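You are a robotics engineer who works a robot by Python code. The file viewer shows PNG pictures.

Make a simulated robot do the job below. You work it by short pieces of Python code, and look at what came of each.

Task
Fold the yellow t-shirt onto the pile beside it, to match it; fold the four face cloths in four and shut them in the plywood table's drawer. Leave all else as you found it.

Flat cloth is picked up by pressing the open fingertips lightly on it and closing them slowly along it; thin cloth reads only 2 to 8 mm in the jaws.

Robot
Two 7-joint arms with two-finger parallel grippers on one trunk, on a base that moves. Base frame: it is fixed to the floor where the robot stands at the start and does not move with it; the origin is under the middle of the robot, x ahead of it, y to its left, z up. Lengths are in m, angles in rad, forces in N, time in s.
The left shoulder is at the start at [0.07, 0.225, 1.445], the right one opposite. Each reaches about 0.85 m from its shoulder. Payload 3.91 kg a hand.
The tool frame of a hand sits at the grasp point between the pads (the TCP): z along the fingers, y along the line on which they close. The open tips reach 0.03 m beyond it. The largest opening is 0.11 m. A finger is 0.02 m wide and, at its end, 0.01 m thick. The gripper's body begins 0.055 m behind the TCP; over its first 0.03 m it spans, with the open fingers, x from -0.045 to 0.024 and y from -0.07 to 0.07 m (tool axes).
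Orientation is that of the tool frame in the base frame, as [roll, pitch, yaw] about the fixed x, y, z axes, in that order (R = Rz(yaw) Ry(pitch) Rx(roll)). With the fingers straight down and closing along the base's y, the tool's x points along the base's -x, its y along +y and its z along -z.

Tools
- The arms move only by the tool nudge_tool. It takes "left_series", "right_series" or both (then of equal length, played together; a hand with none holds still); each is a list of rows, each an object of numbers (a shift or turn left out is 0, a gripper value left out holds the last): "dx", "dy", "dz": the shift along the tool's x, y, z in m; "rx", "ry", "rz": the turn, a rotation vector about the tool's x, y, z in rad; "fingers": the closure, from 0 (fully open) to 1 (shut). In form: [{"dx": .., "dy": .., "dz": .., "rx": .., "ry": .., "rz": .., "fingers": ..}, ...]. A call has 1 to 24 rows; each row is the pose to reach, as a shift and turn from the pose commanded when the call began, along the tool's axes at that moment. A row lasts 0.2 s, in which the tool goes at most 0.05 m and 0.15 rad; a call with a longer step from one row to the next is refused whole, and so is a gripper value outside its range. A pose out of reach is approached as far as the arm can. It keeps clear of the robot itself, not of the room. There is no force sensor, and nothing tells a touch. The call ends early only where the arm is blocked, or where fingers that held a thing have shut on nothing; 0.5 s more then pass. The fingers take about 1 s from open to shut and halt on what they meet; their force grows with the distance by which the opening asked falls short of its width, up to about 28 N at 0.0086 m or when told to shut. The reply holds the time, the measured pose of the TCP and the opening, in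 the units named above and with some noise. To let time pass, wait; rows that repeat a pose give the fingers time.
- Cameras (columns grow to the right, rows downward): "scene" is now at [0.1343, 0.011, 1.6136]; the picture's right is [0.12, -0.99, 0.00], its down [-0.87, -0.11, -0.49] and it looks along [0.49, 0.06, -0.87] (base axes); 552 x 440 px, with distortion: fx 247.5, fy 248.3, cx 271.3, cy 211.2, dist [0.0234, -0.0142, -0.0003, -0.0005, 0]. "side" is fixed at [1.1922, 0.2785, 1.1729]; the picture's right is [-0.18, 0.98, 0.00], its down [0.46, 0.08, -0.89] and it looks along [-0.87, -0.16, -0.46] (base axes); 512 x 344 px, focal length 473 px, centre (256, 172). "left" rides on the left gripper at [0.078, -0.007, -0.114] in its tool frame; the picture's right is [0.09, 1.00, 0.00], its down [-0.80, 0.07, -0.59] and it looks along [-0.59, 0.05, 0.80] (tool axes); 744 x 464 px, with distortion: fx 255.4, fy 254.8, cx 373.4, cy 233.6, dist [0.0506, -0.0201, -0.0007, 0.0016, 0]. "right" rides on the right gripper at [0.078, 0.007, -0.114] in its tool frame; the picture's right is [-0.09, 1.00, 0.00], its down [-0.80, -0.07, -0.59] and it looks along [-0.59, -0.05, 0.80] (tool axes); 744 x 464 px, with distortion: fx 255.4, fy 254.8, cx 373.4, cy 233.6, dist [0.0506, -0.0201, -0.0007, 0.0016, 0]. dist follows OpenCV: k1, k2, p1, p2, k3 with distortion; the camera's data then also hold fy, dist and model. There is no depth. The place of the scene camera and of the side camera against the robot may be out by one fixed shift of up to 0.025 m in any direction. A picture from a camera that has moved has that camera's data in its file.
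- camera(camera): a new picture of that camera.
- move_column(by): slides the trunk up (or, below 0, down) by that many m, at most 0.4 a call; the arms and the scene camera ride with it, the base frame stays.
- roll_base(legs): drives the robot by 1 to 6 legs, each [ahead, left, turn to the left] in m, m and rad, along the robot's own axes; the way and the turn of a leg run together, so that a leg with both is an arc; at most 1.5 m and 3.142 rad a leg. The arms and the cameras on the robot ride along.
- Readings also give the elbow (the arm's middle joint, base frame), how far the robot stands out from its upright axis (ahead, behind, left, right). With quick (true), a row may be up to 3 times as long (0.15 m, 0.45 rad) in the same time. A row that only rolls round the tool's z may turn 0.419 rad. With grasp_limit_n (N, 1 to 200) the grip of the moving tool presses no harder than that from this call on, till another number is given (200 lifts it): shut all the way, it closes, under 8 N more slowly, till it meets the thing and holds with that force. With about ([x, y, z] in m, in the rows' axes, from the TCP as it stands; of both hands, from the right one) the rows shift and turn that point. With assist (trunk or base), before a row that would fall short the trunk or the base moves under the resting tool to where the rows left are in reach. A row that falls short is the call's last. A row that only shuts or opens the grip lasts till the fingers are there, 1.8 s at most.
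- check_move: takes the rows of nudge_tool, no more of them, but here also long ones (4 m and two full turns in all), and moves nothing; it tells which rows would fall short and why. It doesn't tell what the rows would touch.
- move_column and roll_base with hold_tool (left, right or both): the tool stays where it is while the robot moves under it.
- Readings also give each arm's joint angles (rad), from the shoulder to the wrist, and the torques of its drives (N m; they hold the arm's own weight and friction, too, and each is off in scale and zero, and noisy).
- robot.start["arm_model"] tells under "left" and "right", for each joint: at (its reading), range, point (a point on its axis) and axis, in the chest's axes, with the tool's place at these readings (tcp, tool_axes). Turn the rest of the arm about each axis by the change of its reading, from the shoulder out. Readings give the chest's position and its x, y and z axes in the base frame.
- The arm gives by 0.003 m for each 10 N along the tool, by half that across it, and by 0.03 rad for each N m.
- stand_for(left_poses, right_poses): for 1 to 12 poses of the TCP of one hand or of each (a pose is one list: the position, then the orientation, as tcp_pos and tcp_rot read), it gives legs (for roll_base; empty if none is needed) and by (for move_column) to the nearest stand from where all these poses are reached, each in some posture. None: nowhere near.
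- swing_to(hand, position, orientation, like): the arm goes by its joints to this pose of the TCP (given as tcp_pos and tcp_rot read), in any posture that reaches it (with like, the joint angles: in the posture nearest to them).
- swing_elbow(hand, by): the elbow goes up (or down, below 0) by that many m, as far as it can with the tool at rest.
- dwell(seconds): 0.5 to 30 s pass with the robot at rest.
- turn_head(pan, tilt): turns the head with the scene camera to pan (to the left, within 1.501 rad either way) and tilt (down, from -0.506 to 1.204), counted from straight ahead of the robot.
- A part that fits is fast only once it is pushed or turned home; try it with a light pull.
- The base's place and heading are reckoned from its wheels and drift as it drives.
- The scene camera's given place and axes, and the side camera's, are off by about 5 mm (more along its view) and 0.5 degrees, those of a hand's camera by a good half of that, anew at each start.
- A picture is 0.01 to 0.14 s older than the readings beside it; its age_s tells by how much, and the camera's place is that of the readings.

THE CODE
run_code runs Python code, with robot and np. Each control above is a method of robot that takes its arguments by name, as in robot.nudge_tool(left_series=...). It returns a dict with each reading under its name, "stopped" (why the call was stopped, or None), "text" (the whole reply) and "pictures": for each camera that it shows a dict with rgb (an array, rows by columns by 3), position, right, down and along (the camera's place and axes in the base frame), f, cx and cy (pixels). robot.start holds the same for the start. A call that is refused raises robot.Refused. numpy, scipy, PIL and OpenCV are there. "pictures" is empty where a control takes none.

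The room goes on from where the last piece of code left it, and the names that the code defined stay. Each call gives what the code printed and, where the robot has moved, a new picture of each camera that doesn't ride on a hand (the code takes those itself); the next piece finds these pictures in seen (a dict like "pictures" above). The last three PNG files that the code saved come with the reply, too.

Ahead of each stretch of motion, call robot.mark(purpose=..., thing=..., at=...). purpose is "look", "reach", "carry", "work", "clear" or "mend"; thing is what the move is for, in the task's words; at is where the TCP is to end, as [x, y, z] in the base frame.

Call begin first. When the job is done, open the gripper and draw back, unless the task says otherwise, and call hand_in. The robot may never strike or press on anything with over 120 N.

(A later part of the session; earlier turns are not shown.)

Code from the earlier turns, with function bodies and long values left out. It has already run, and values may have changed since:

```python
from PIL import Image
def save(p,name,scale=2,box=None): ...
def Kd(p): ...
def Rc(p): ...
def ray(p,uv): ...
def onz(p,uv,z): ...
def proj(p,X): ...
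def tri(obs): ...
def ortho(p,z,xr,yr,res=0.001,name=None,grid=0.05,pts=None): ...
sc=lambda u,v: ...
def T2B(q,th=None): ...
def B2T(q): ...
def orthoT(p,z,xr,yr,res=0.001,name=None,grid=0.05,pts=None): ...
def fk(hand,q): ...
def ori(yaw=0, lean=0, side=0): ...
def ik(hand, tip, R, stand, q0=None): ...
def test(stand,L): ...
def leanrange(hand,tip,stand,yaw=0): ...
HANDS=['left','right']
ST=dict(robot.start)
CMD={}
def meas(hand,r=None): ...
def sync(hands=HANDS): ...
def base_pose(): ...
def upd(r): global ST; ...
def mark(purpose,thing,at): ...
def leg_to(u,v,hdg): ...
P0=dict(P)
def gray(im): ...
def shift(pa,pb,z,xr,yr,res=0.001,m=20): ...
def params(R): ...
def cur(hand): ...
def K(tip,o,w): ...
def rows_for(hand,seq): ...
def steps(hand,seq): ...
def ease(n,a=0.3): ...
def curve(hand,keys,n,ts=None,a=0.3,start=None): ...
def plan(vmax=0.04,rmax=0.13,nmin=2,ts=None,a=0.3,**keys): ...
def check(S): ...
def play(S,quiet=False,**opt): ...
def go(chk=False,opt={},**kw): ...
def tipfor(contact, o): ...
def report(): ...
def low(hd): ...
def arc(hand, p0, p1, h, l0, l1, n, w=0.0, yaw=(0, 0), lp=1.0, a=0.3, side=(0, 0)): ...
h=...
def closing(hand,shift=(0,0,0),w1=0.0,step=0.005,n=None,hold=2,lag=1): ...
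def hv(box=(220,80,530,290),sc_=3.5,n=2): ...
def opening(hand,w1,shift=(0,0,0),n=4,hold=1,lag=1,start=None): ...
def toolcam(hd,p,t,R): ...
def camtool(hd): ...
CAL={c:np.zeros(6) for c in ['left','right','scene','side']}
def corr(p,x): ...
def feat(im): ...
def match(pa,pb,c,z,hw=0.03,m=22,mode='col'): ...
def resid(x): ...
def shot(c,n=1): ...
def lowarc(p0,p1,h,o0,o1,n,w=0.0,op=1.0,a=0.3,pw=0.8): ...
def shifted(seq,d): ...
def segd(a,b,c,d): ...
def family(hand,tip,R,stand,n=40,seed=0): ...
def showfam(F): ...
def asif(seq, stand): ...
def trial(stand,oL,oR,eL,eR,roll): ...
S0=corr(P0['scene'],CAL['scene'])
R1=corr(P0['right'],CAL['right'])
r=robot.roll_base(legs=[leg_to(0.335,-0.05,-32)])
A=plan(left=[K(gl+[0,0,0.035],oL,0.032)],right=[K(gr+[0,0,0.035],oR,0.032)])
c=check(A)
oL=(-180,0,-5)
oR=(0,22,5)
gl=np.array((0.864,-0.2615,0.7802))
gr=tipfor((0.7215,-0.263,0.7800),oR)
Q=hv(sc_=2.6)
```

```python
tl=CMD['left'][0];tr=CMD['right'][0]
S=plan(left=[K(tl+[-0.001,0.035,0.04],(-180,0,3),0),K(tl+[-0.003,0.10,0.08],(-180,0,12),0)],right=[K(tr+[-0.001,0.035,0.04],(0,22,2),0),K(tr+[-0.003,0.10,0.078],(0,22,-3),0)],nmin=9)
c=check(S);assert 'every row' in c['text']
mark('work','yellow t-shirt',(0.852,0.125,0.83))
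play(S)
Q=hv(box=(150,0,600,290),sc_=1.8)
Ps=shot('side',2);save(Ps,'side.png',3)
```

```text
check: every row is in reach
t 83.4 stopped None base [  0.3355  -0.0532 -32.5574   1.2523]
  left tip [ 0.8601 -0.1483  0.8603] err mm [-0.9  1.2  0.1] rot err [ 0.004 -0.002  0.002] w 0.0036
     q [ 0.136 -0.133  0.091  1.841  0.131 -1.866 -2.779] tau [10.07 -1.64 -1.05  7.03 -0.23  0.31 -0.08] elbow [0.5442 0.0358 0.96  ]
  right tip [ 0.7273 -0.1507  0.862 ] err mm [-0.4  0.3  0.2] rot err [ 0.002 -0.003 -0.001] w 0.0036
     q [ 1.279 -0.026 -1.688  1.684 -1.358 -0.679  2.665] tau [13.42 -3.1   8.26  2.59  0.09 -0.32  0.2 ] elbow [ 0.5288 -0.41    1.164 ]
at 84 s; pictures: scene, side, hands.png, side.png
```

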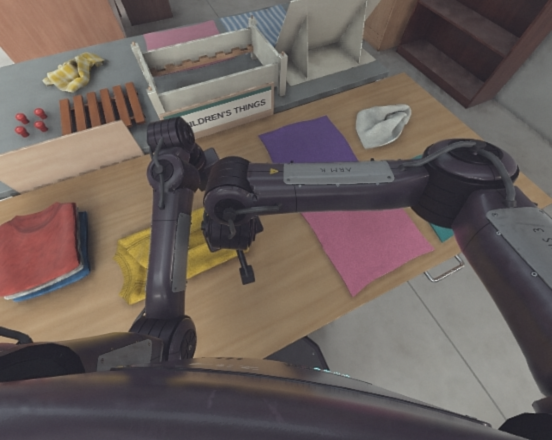

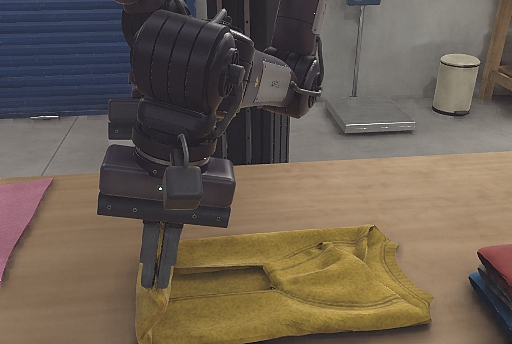

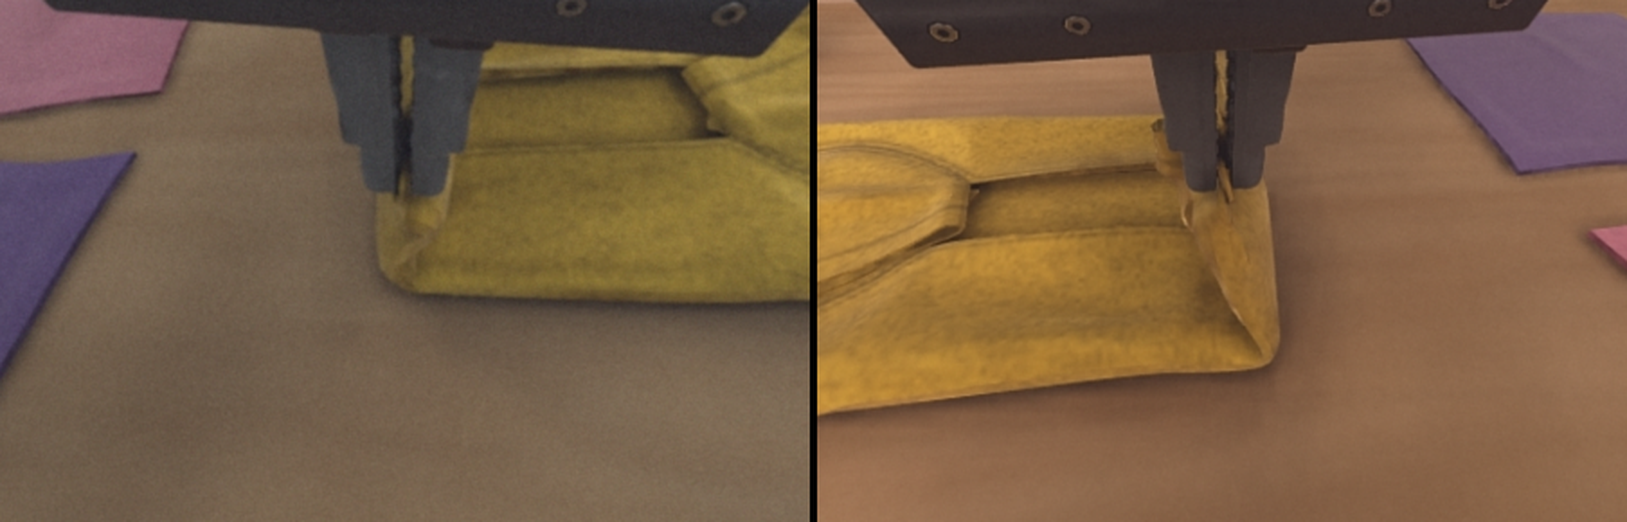

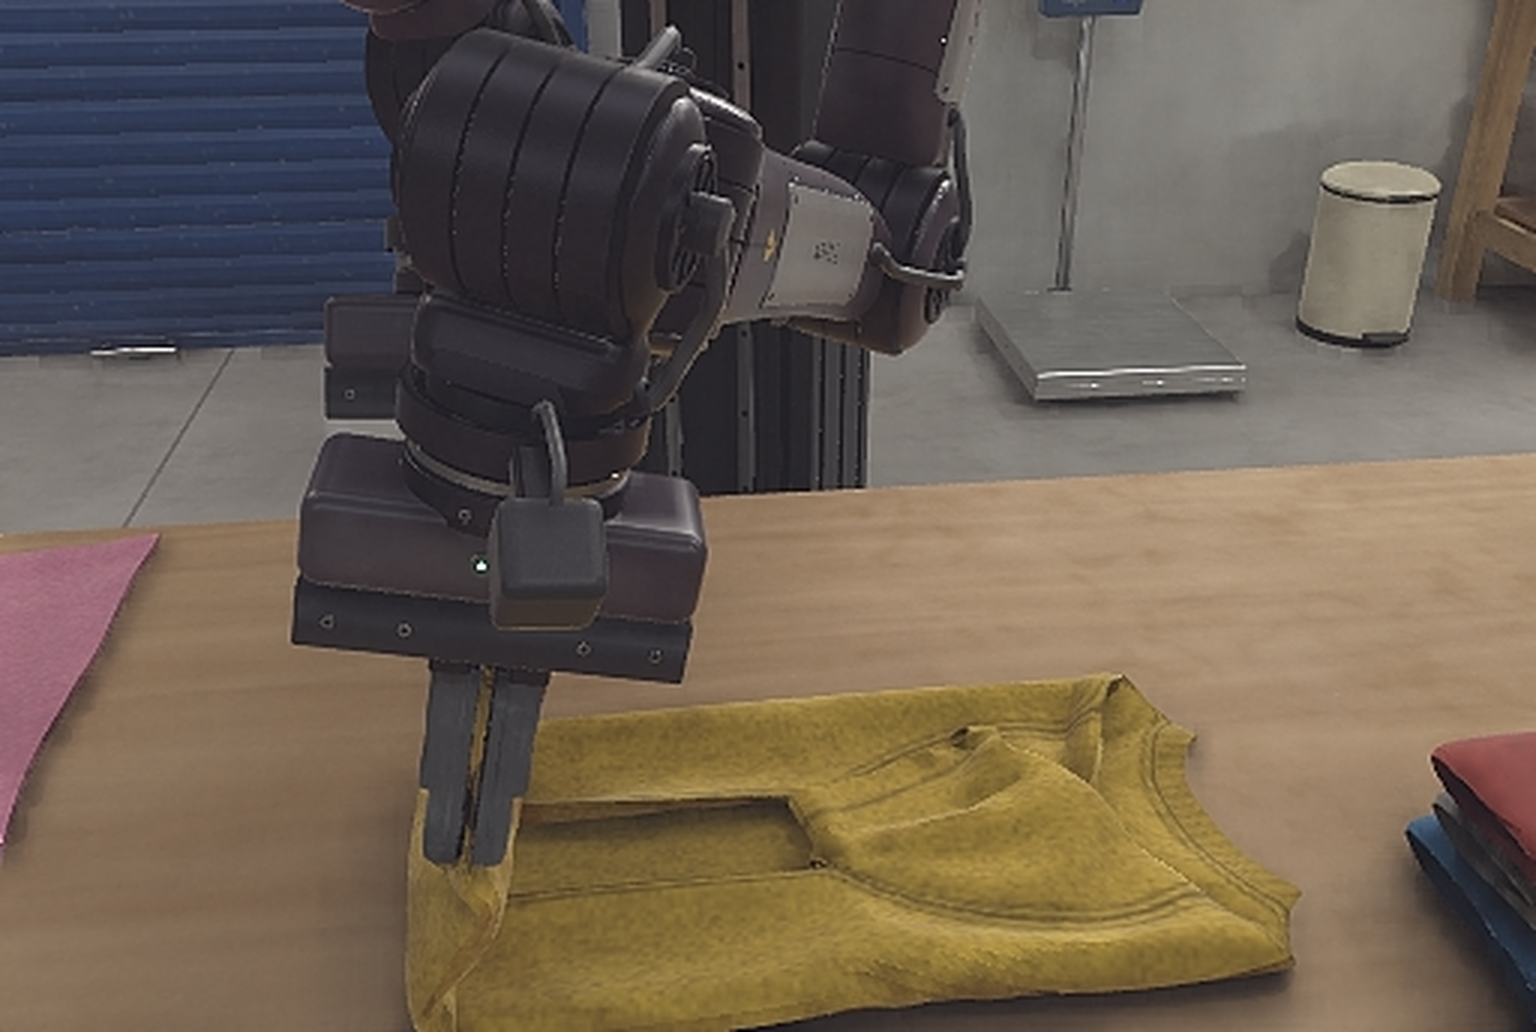

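```python
b=base_pose()
r=robot.roll_base(legs=[leg_to(b[0]-0.007,b[1]+0.22,b[2])]);upd(r);sync();report()
Q=hv(box=(150,0,600,290),sc_=1.8)
Ps=shot('side',2);save(Ps,'side.png',3)
a=orthoT(Q['left'],0.785,(0.66,0.95),(-0.14,0.24),0.0005);b_=orthoT(Q['right'],0.785,(0.66,0.95),(-0.14,0.24),0.0005)
orthoT(Q['left'],0.785,(0.66,0.95),(-0.14,0.24),0.0005,'a.png',0.02);orthoT(Q['right'],0.785,(0.66,0.95),(-0.14,0.24),0.0005,'b.png',0.02)
def hcat(names,out):
    ims=[Image.open(n) for n in names];I=Image.new('RGB',(sum(i.width+4 for i in ims),max(i.height for i in ims)));x=0
    for i in ims: I.paste(i,(x,0));x+=i.width+4
    I.save(out)
import os
hcat(['a.png','b.png'],'ab.png');os.remove('a.png');os.remove('b.png')
```

```text
t 85.8 stopped None base [  0.3249   0.1685 -32.4428   1.2523]
  left tip [0.8538 0.0777 0.8604] err mm [0. 0. 0.] rot err [0. 0. 0.] w 0.0036
     q [ 0.136 -0.131  0.091  1.841  0.131 -1.866 -2.777] tau [11.21 -2.04 -1.45  7.17 -0.24  0.36 -0.05] elbow [0.5372 0.2599 0.96  ]
  right tip [0.7217 0.0761 0.8624] err mm [0. 0. 0.] rot err [0. 0. 0.] w 0.0036
     q [ 1.279 -0.033 -1.686  1.677 -1.363 -0.674  2.665] tau [13.74 -1.76  7.85  2.3   0.16 -0.2   0.06] elbow [ 0.5242 -0.1845  1.164 ]
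at 86 s; pictures: scene, side, hands.png, side.png, ab.png
```

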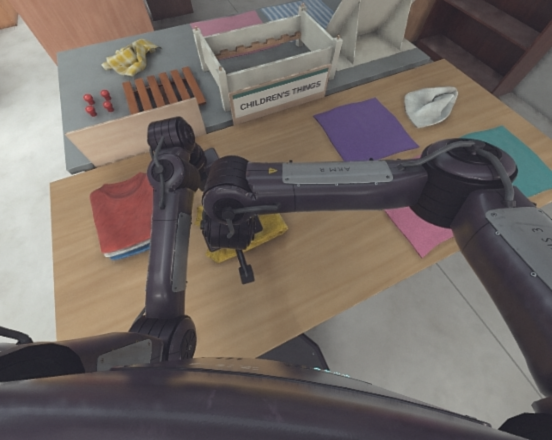

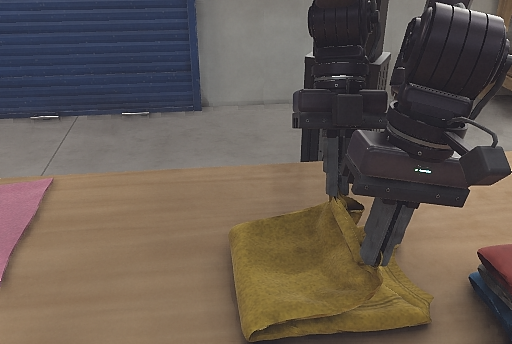

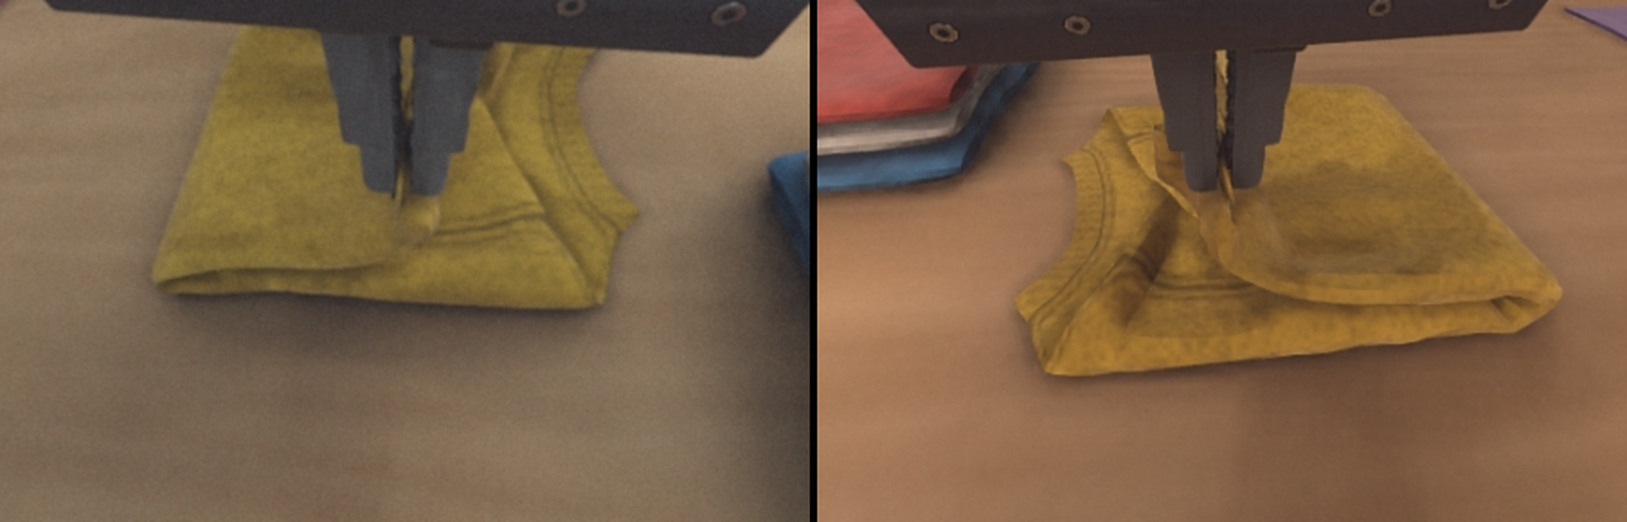

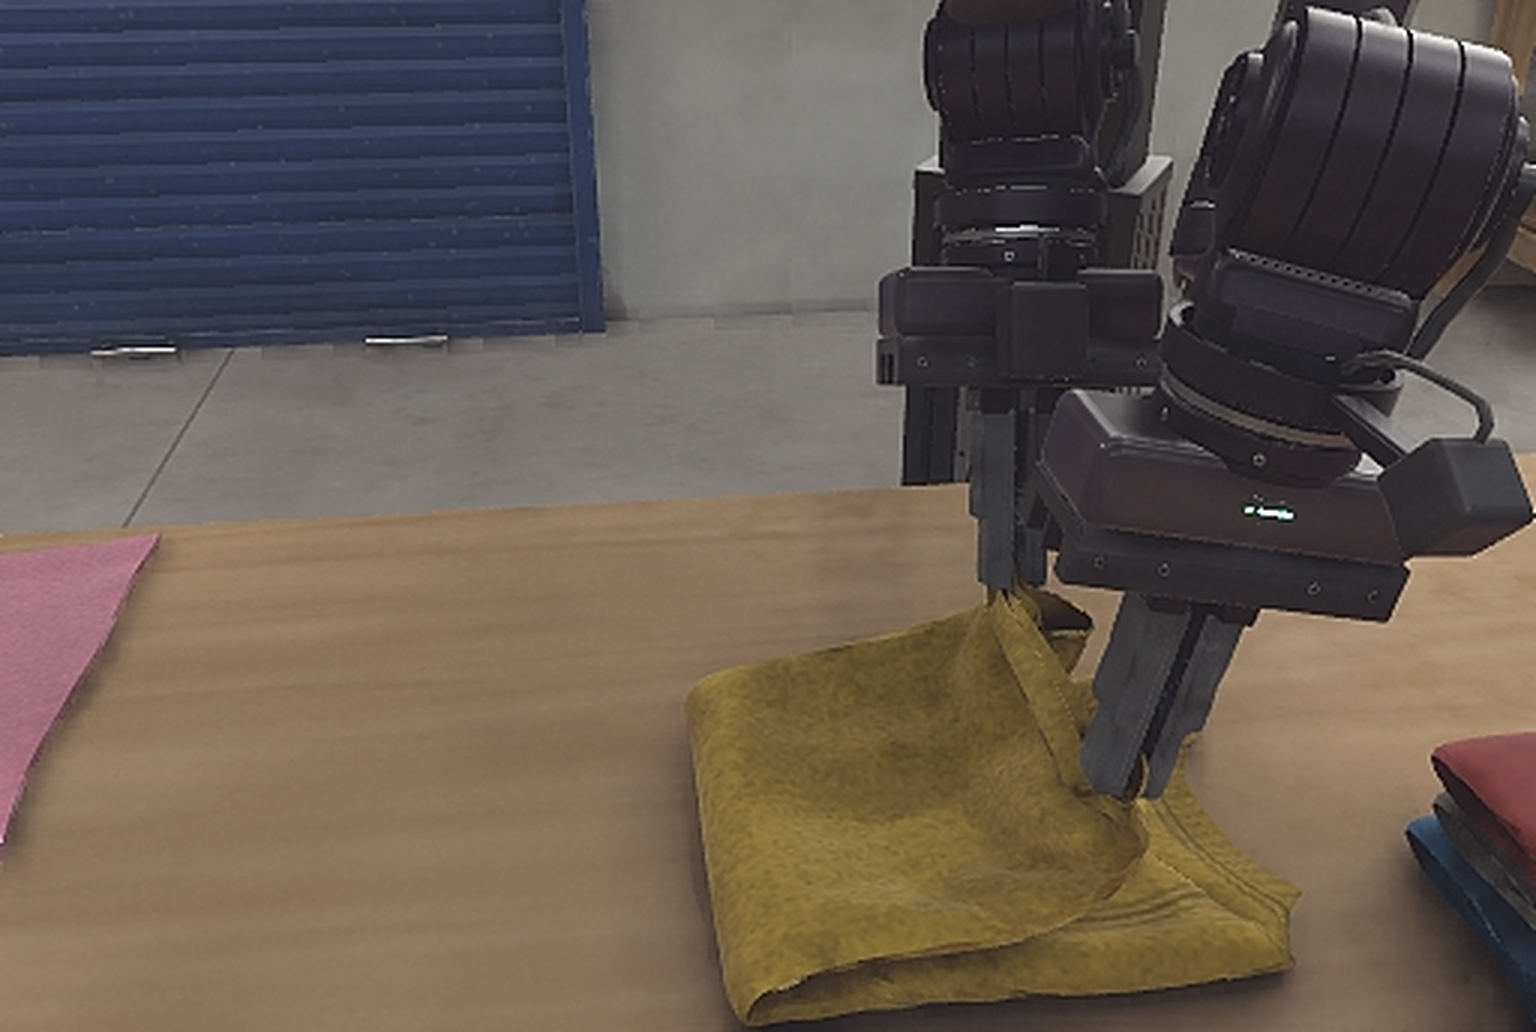

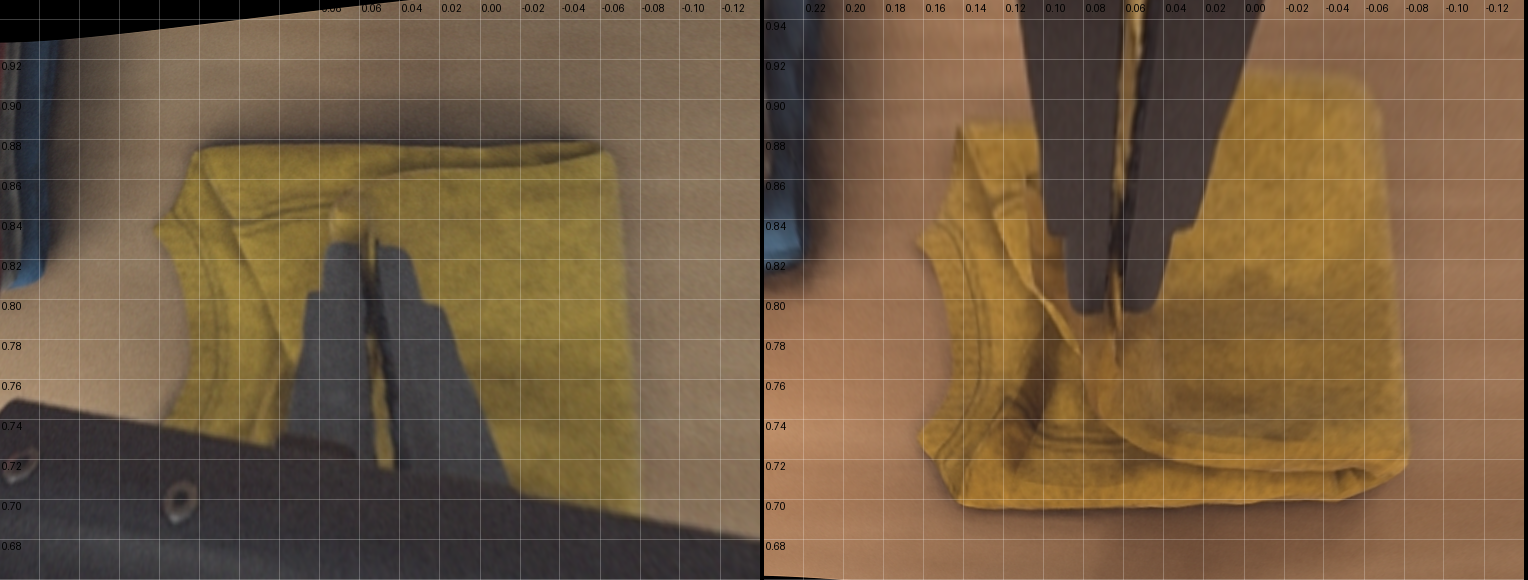

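```python
oL=(-180,0,9);oR=(0,22,-8)
S=plan(left=[K((0.856,0.103,0.83),(-180,0,12),0),K((0.857,0.118,0.800),oL,0)],right=[K((0.721,0.104,0.832),(0,22,-6),0),K((0.720,0.120,0.802),oR,0)],nmin=7)
S['left']+=opening('left',0.040,(0,0.018,0),n=3,hold=2,start=S['left'][-1]);S['right']+=opening('right',0.042,(0,0.019,0),n=3,hold=2,start=S['right'][-1])
c=check(S);assert 'every row' in c['text']
mark('work','yellow t-shirt',(0.857,0.14,0.83))
play(S)
Q=hv(box=(150,0,600,290),sc_=1.8)
Ps=shot('side',2);save(Ps,'side.png',3)
def both(Q,z,xr,yr,res=0.0005,grid=0.02):
    orthoT(Q['left'],z,xr,yr,res,'/tmp/a.png',grid);orthoT(Q['right'],z,xr,yr,res,'/tmp/b.png',grid);hcat(['/tmp/a.png','/tmp/b.png'],'ab.png')
both(Q,0.785,(0.66,0.95),(-0.14,0.24))
```

```text
check: right hand would fall short: row 6, 7, 8, 9, 10, 11, 12 (row 6: the arm would meet the other arm; short by 0.006 m and 0.0 rad; the last pose is in reach with the trunk moved by 0.1 m; with assist the robot looks for a place from which the rows are in reach)
Traceback (most recent call last):
  File "code49", line 5, in <module>
    c=check(S);assert 'every row' in c['text']
                      ^^^^^^^^^^^^^^^^^^^^^^^^
AssertionError
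at 86 s; pictures: scene, side
```

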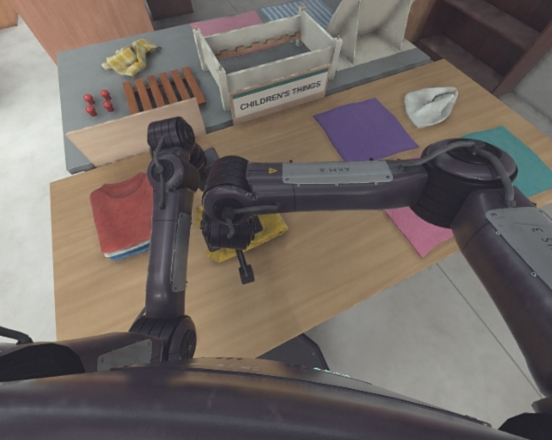

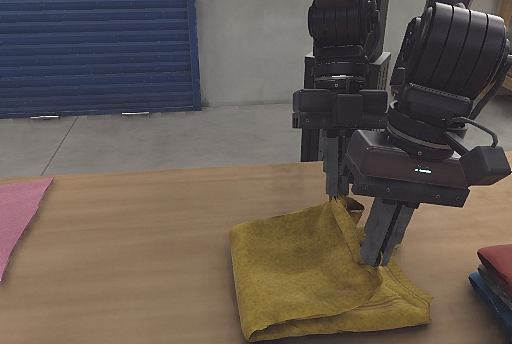

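```python
for oR in [(0,30,-6),(10,28,-6),(20,28,-7),(0,22,0)]:
    S=plan(left=[K((0.856,0.103,0.83),(-180,0,12),0),K((0.857,0.118,0.800),oL,0),K((0.857,0.136,0.782),oL,0)],right=[K((0.721,0.104,0.832),(oR[0]/2,25,-4),0),K((0.720,0.120,0.802),oR,0),K((0.718,0.139,0.786),oR,0)],nmin=9)
    print(oR);check(S)
```

```text
(0, 30, -6)
check: every row is in reach
(10, 28, -6)
check: every row is in reach
(20, 28, -7)
check: every row is in reach
(0, 22, 0)
check: every row is in reach
at 86 s; pictures: scene, side
```

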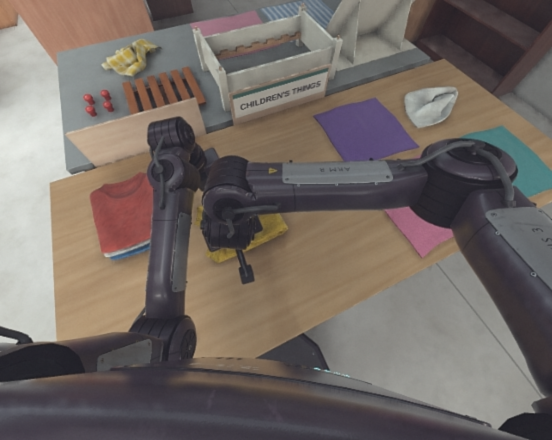

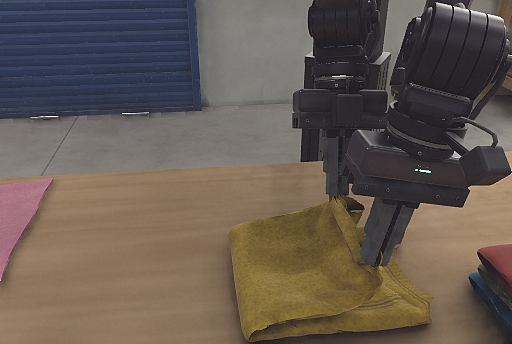

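```python
oR=(15,25,-7)
yR=ori(*oR)[:,1]*[1,1,0];yR/=np.linalg.norm(yR)
S=plan(left=[K((0.856,0.103,0.83),(-180,0,12),0),K((0.857,0.118,0.800),oL,0)],right=[K((0.722,0.104,0.832),(6,24,-4),0),K((0.723,0.120,0.803),oR,0)],nmin=7)
S['left']+=opening('left',0.040,(0,0.018,0),n=3,hold=2,start=S['left'][-1]);S['right']+=opening('right',0.040,0.018*yR,n=3,hold=2,start=S['right'][-1])
c=check(S);assert 'every row' in c['text']
mark('work','yellow t-shirt',(0.857,0.14,0.83))
play(S)
Q=hv(box=(150,0,600,290),sc_=1.8)
Ps=shot('side',2);save(Ps,'side.png',3)
def both(Q,z,xr,yr,res=0.0005,grid=0.02):
    orthoT(Q['left'],z,xr,yr,res,'/tmp/a.png',grid);orthoT(Q['right'],z,xr,yr,res,'/tmp/b.png',grid);hcat(['/tmp/a.png','/tmp/b.png'],'ab.png')
both(Q,0.785,(0.66,0.95),(-0.14,0.24))
```

```text
check: every row is in reach
t 89.3 stopped None base [  0.3249   0.1685 -32.4428   1.2524]
  left tip [0.8565 0.135  0.8001] err mm [-0.5 -1.   0.1] rot err [-0.002  0.003  0.004] w 0.0399
     q [ 0.045 -0.145  0.246  1.796  0.    -1.754 -2.82 ] tau [ 9.24  0.04 -1.3   7.61 -0.22  0.22 -0.09] elbow [0.5143 0.2739 0.956 ]
  right tip [0.7193 0.1364 0.8033] err mm [ 0.  -1.2  0.3] rot err [-0.001 -0.002 -0.001] w 0.0398
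     q [ 1.194 -0.164 -1.864  1.55  -1.1   -0.782  2.368] tau [12.48 -3.36  7.58  2.84  0.24 -0.29  0.14] elbow [ 0.531  -0.1438  1.139 ]
at 91 s; pictures: scene, side, a.png, b.png, ab.png
```

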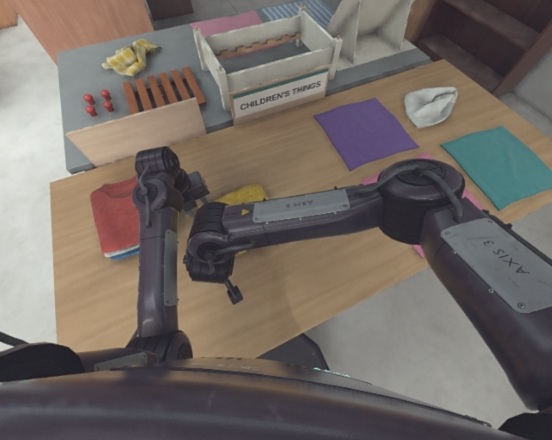

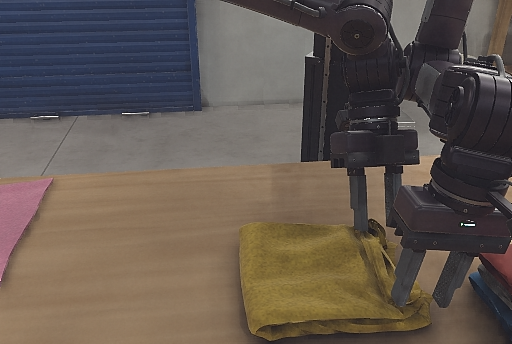

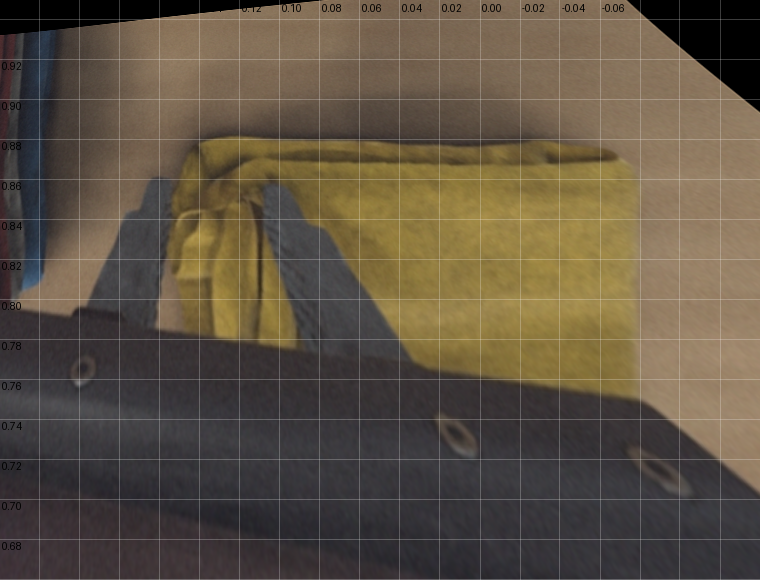

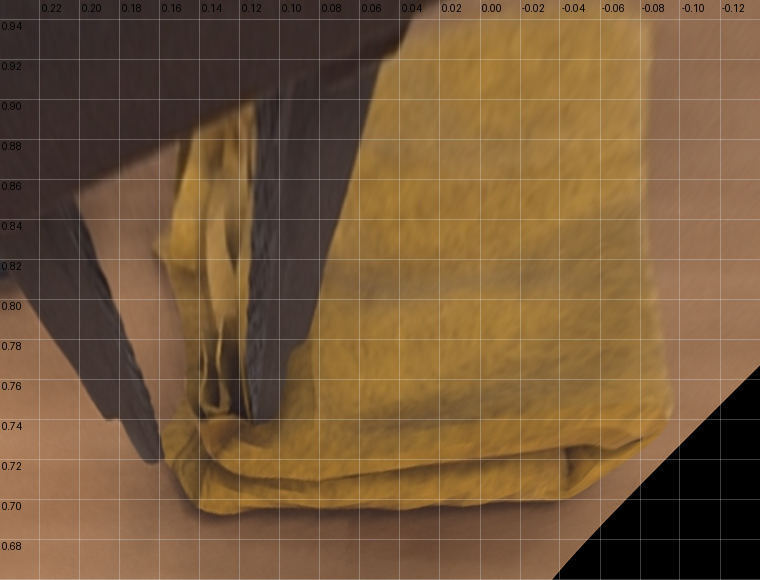

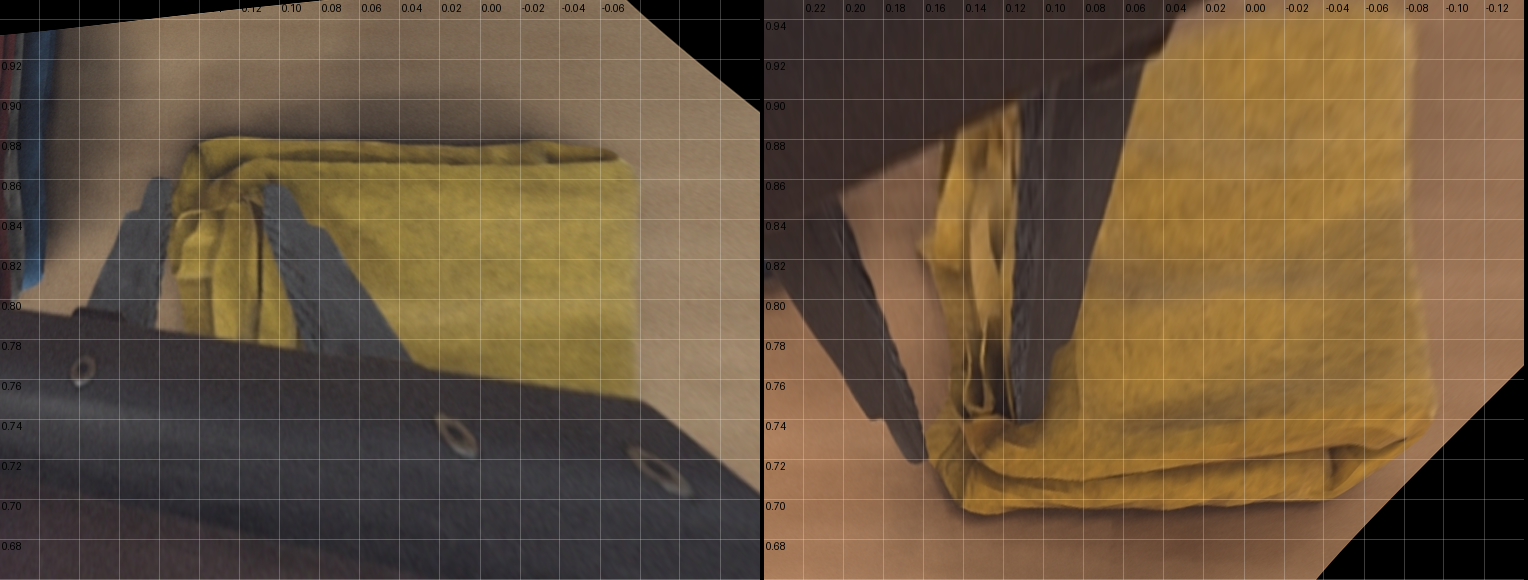

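```python
def both(Q,z,xr,yr,res=0.0005,grid=0.02):
    orthoT(Q['left'],z,xr,yr,res,'/tmp/a.bmp',grid);orthoT(Q['right'],z,xr,yr,res,'/tmp/b.bmp',grid);hcat(['/tmp/a.bmp','/tmp/b.bmp'],'ab.png')
Q=hv(sc_=2.6)
Ps=shot('side',3);save(Ps,'side.png',5,(220,170,512,344))
```

```text
at 94 s; pictures: hands.png, side.png
```

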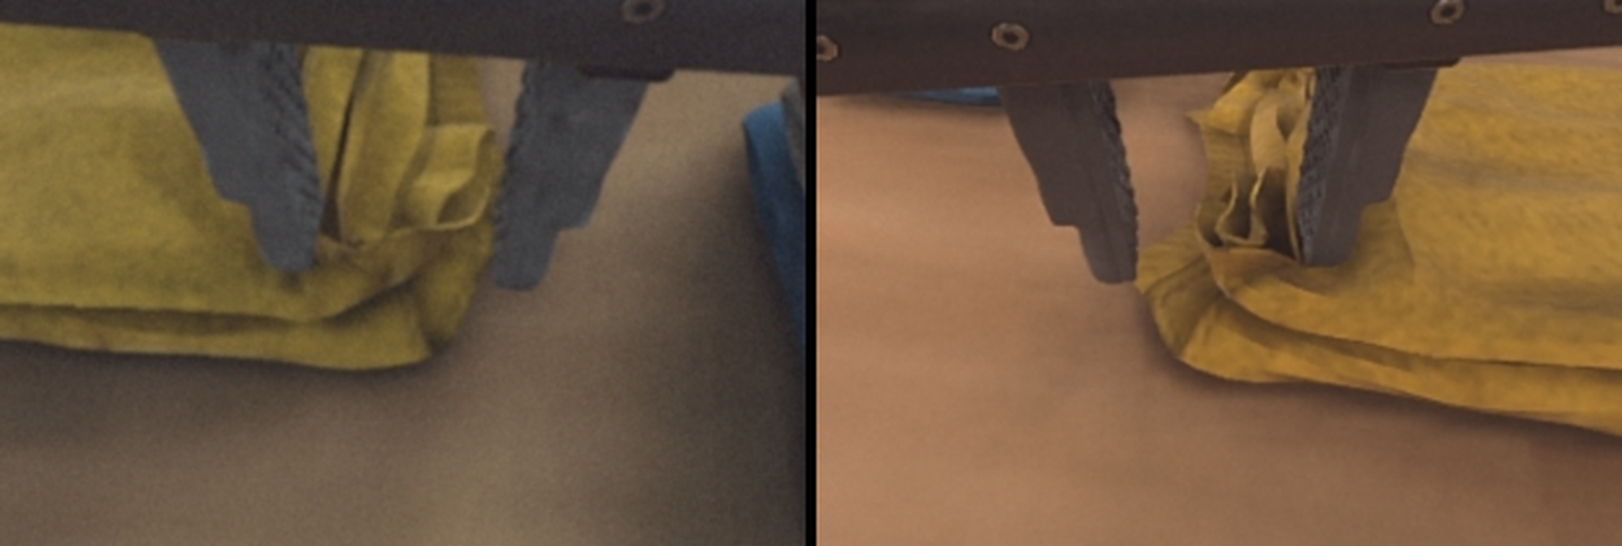

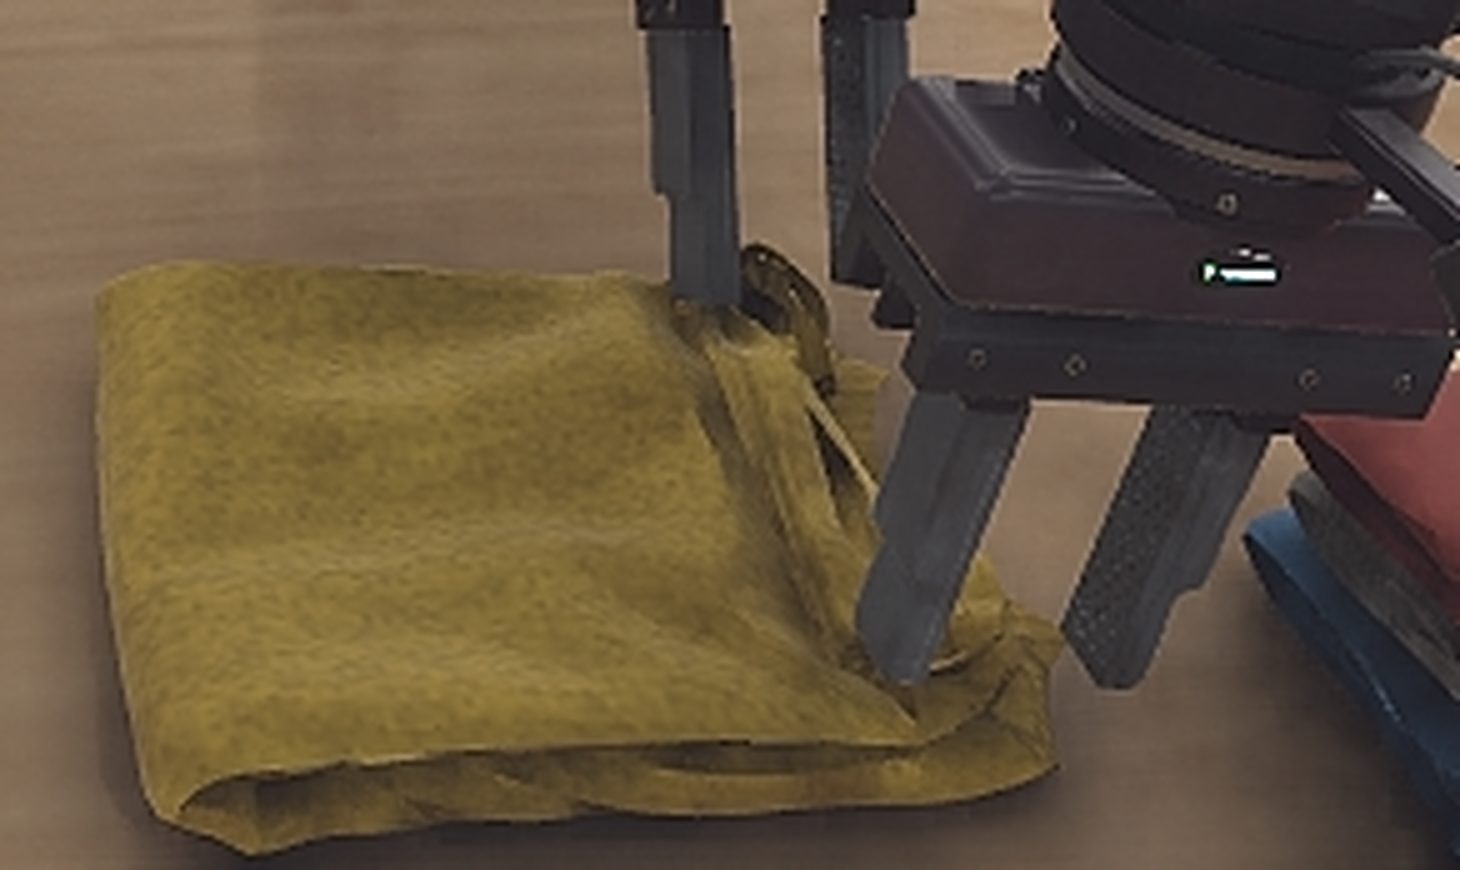

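```python
gl=np.array((0.859,0.1355,0.7825));gr=tipfor((0.7125,0.136,0.7815),oR)
mark('reach','yellow t-shirt',(0.859,0.14,0.812))
S=plan(left=[K(gl,oL,0.046)],right=[K(gr,oR,0.046)],nmin=5,a=0.45)
for hd in HANDS:
    for k in S[hd]: k[6]=0.046
c=check(S);assert 'every row' in c['text']
play(S)
def corners(hd):
    t,R=meas(hd);w=ST[hd+'_gripper_width']
    return [min((t+R@[sx*0.01,sg*(w/2+e),0])[2] for sx in(-1,1) for e in (0,0.008)).round(4) for sg in (1,-1)]
print('finger bottoms (+y,-y)',corners('left'),corners('right'))
Q=hv(sc_=2.6)
Ps=shot('side',2);save(Ps,'side.png',5,(220,170,512,344))
```

```text
check: every row is in reach
t 95.8 stopped None base [  0.3249   0.1686 -32.4428   1.253 ]
  left tip [0.8585 0.1346 0.7853] err mm [-0.5 -0.9  2.8] rot err [-0.006  0.002  0.002] w 0.0458
     q [ 0.054 -0.164  0.295  1.747 -0.12  -1.709 -2.751] tau [ 7.34 -0.2  -1.45  5.84 -0.29  0.5  -0.01] elbow [0.5135 0.2679 0.958 ]
  right tip [0.7203 0.1373 0.7882] err mm [-1.  -1.   2.5] rot err [-0.004 -0.005  0.001] w 0.0458
     q [ 1.175 -0.173 -1.899  1.51  -1.04  -0.784  2.325] tau [10.47 -2.56  6.08  1.84 -0.05 -0.08  0.23] elbow [ 0.5299 -0.1403  1.134 ]
finger bottoms (+y,-y) [np.float64(0.789), np.float64(0.7803)] [np.float64(0.7804), np.float64(0.7866)]
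at 96 s; pictures: scene, side, hands.png, side.png
```

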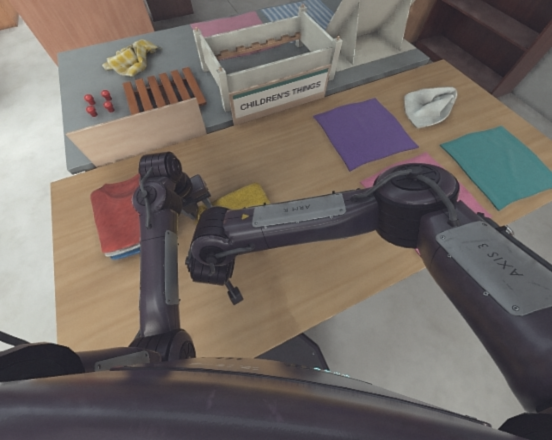

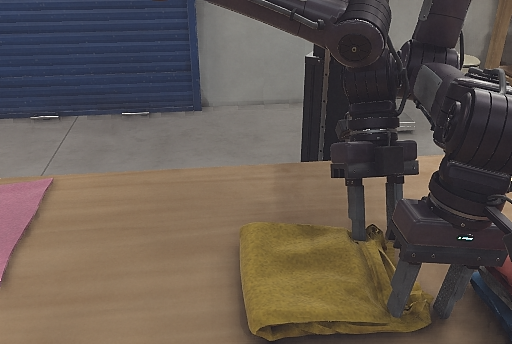

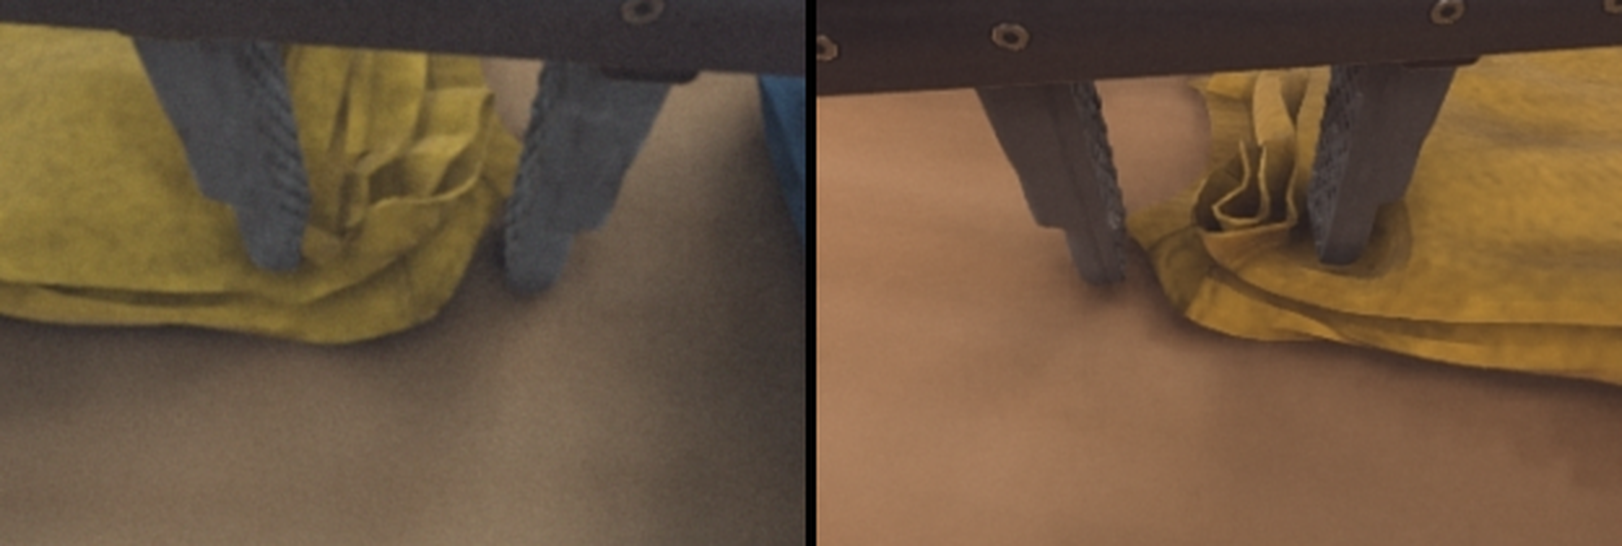

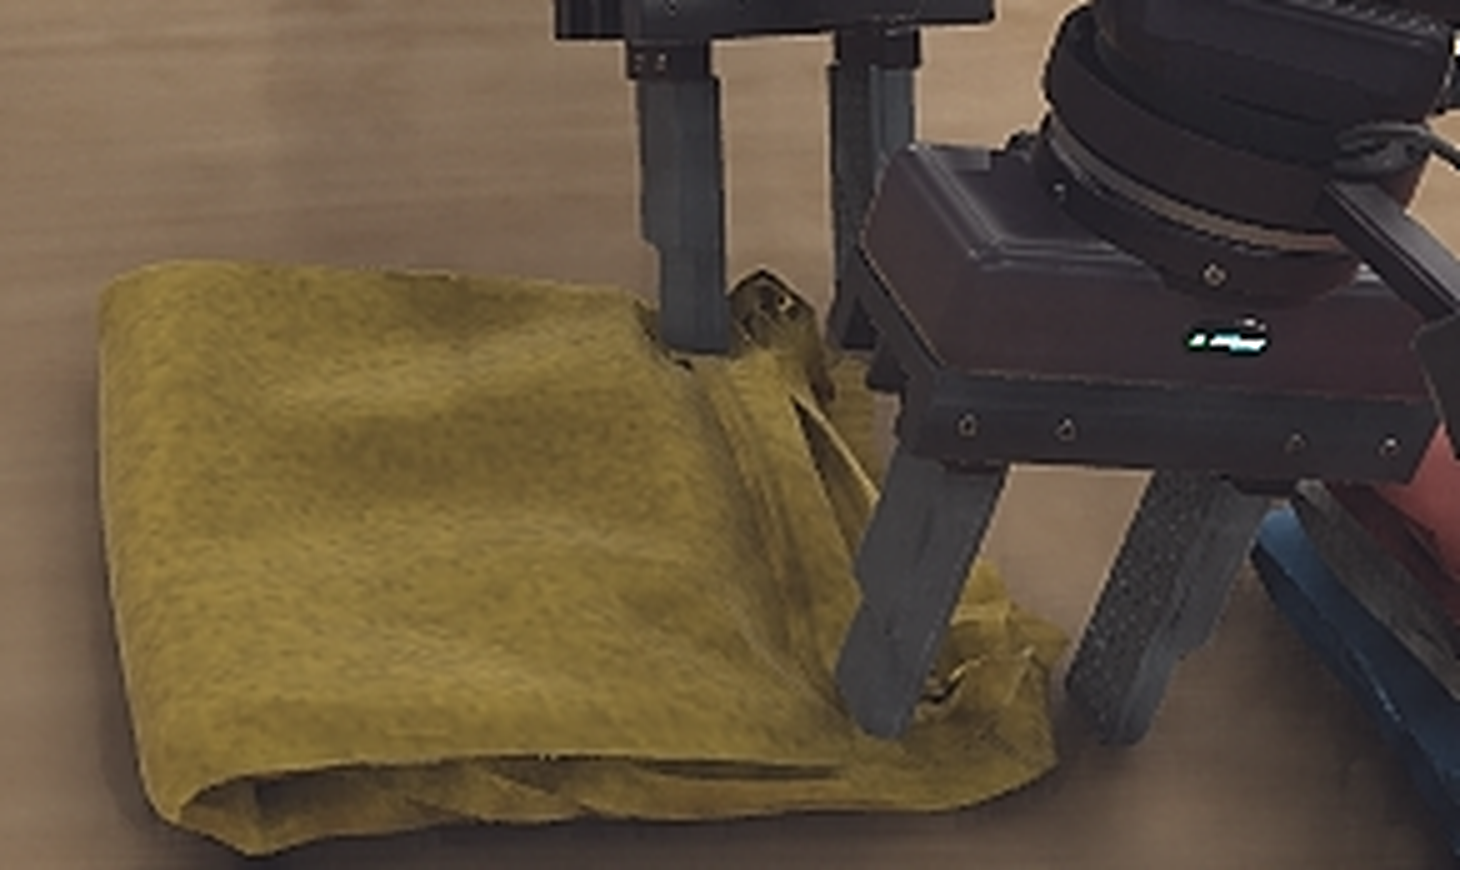

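```python
mark('work','yellow t-shirt',(0.859,0.121,0.812))
S=dict(left=closing('left',(0,-0.019,-0.001),n=8,lag=1.1),right=closing('right',-0.019*yR+[0,0,-0.0005],n=8,lag=1.1))
play(S)
print('finger bottoms (+y,-y)',corners('left'),corners('right'))
Q=hv(sc_=2.6)
Ps=shot('side',2);save(Ps,'side.png',5,(220,170,512,344))
```

```text
t 98.8 stopped None base [  0.3249   0.1686 -32.4428   1.2527]
  left tip [0.8597 0.1171 0.7871] err mm [0.7 0.6 5.6] rot err [ 0.    -0.007 -0.   ] w 0.0079
     q [ 0.07  -0.148  0.239  1.723 -0.113 -1.7   -2.704] tau [ 6.33 -2.22 -1.65  3.47 -0.3   0.46 -0.11] elbow [0.5199 0.2681 0.958 ]
  right tip [0.725  0.1206 0.7903] err mm [-0.2  0.8  5.1] rot err [ 0.004 -0.008 -0.001] w 0.0043
     q [ 1.204 -0.124 -1.904  1.541 -1.007 -0.757  2.304] tau [ 9.47 -0.8   3.46  0.67 -0.8   0.22  0.17] elbow [ 0.5276 -0.1553  1.141 ]
finger bottoms (+y,-y) [np.float64(0.7876), np.float64(0.7851)] [np.float64(0.7849), np.float64(0.7862)]
at 99 s; pictures: scene, side, hands.png, side.png
```

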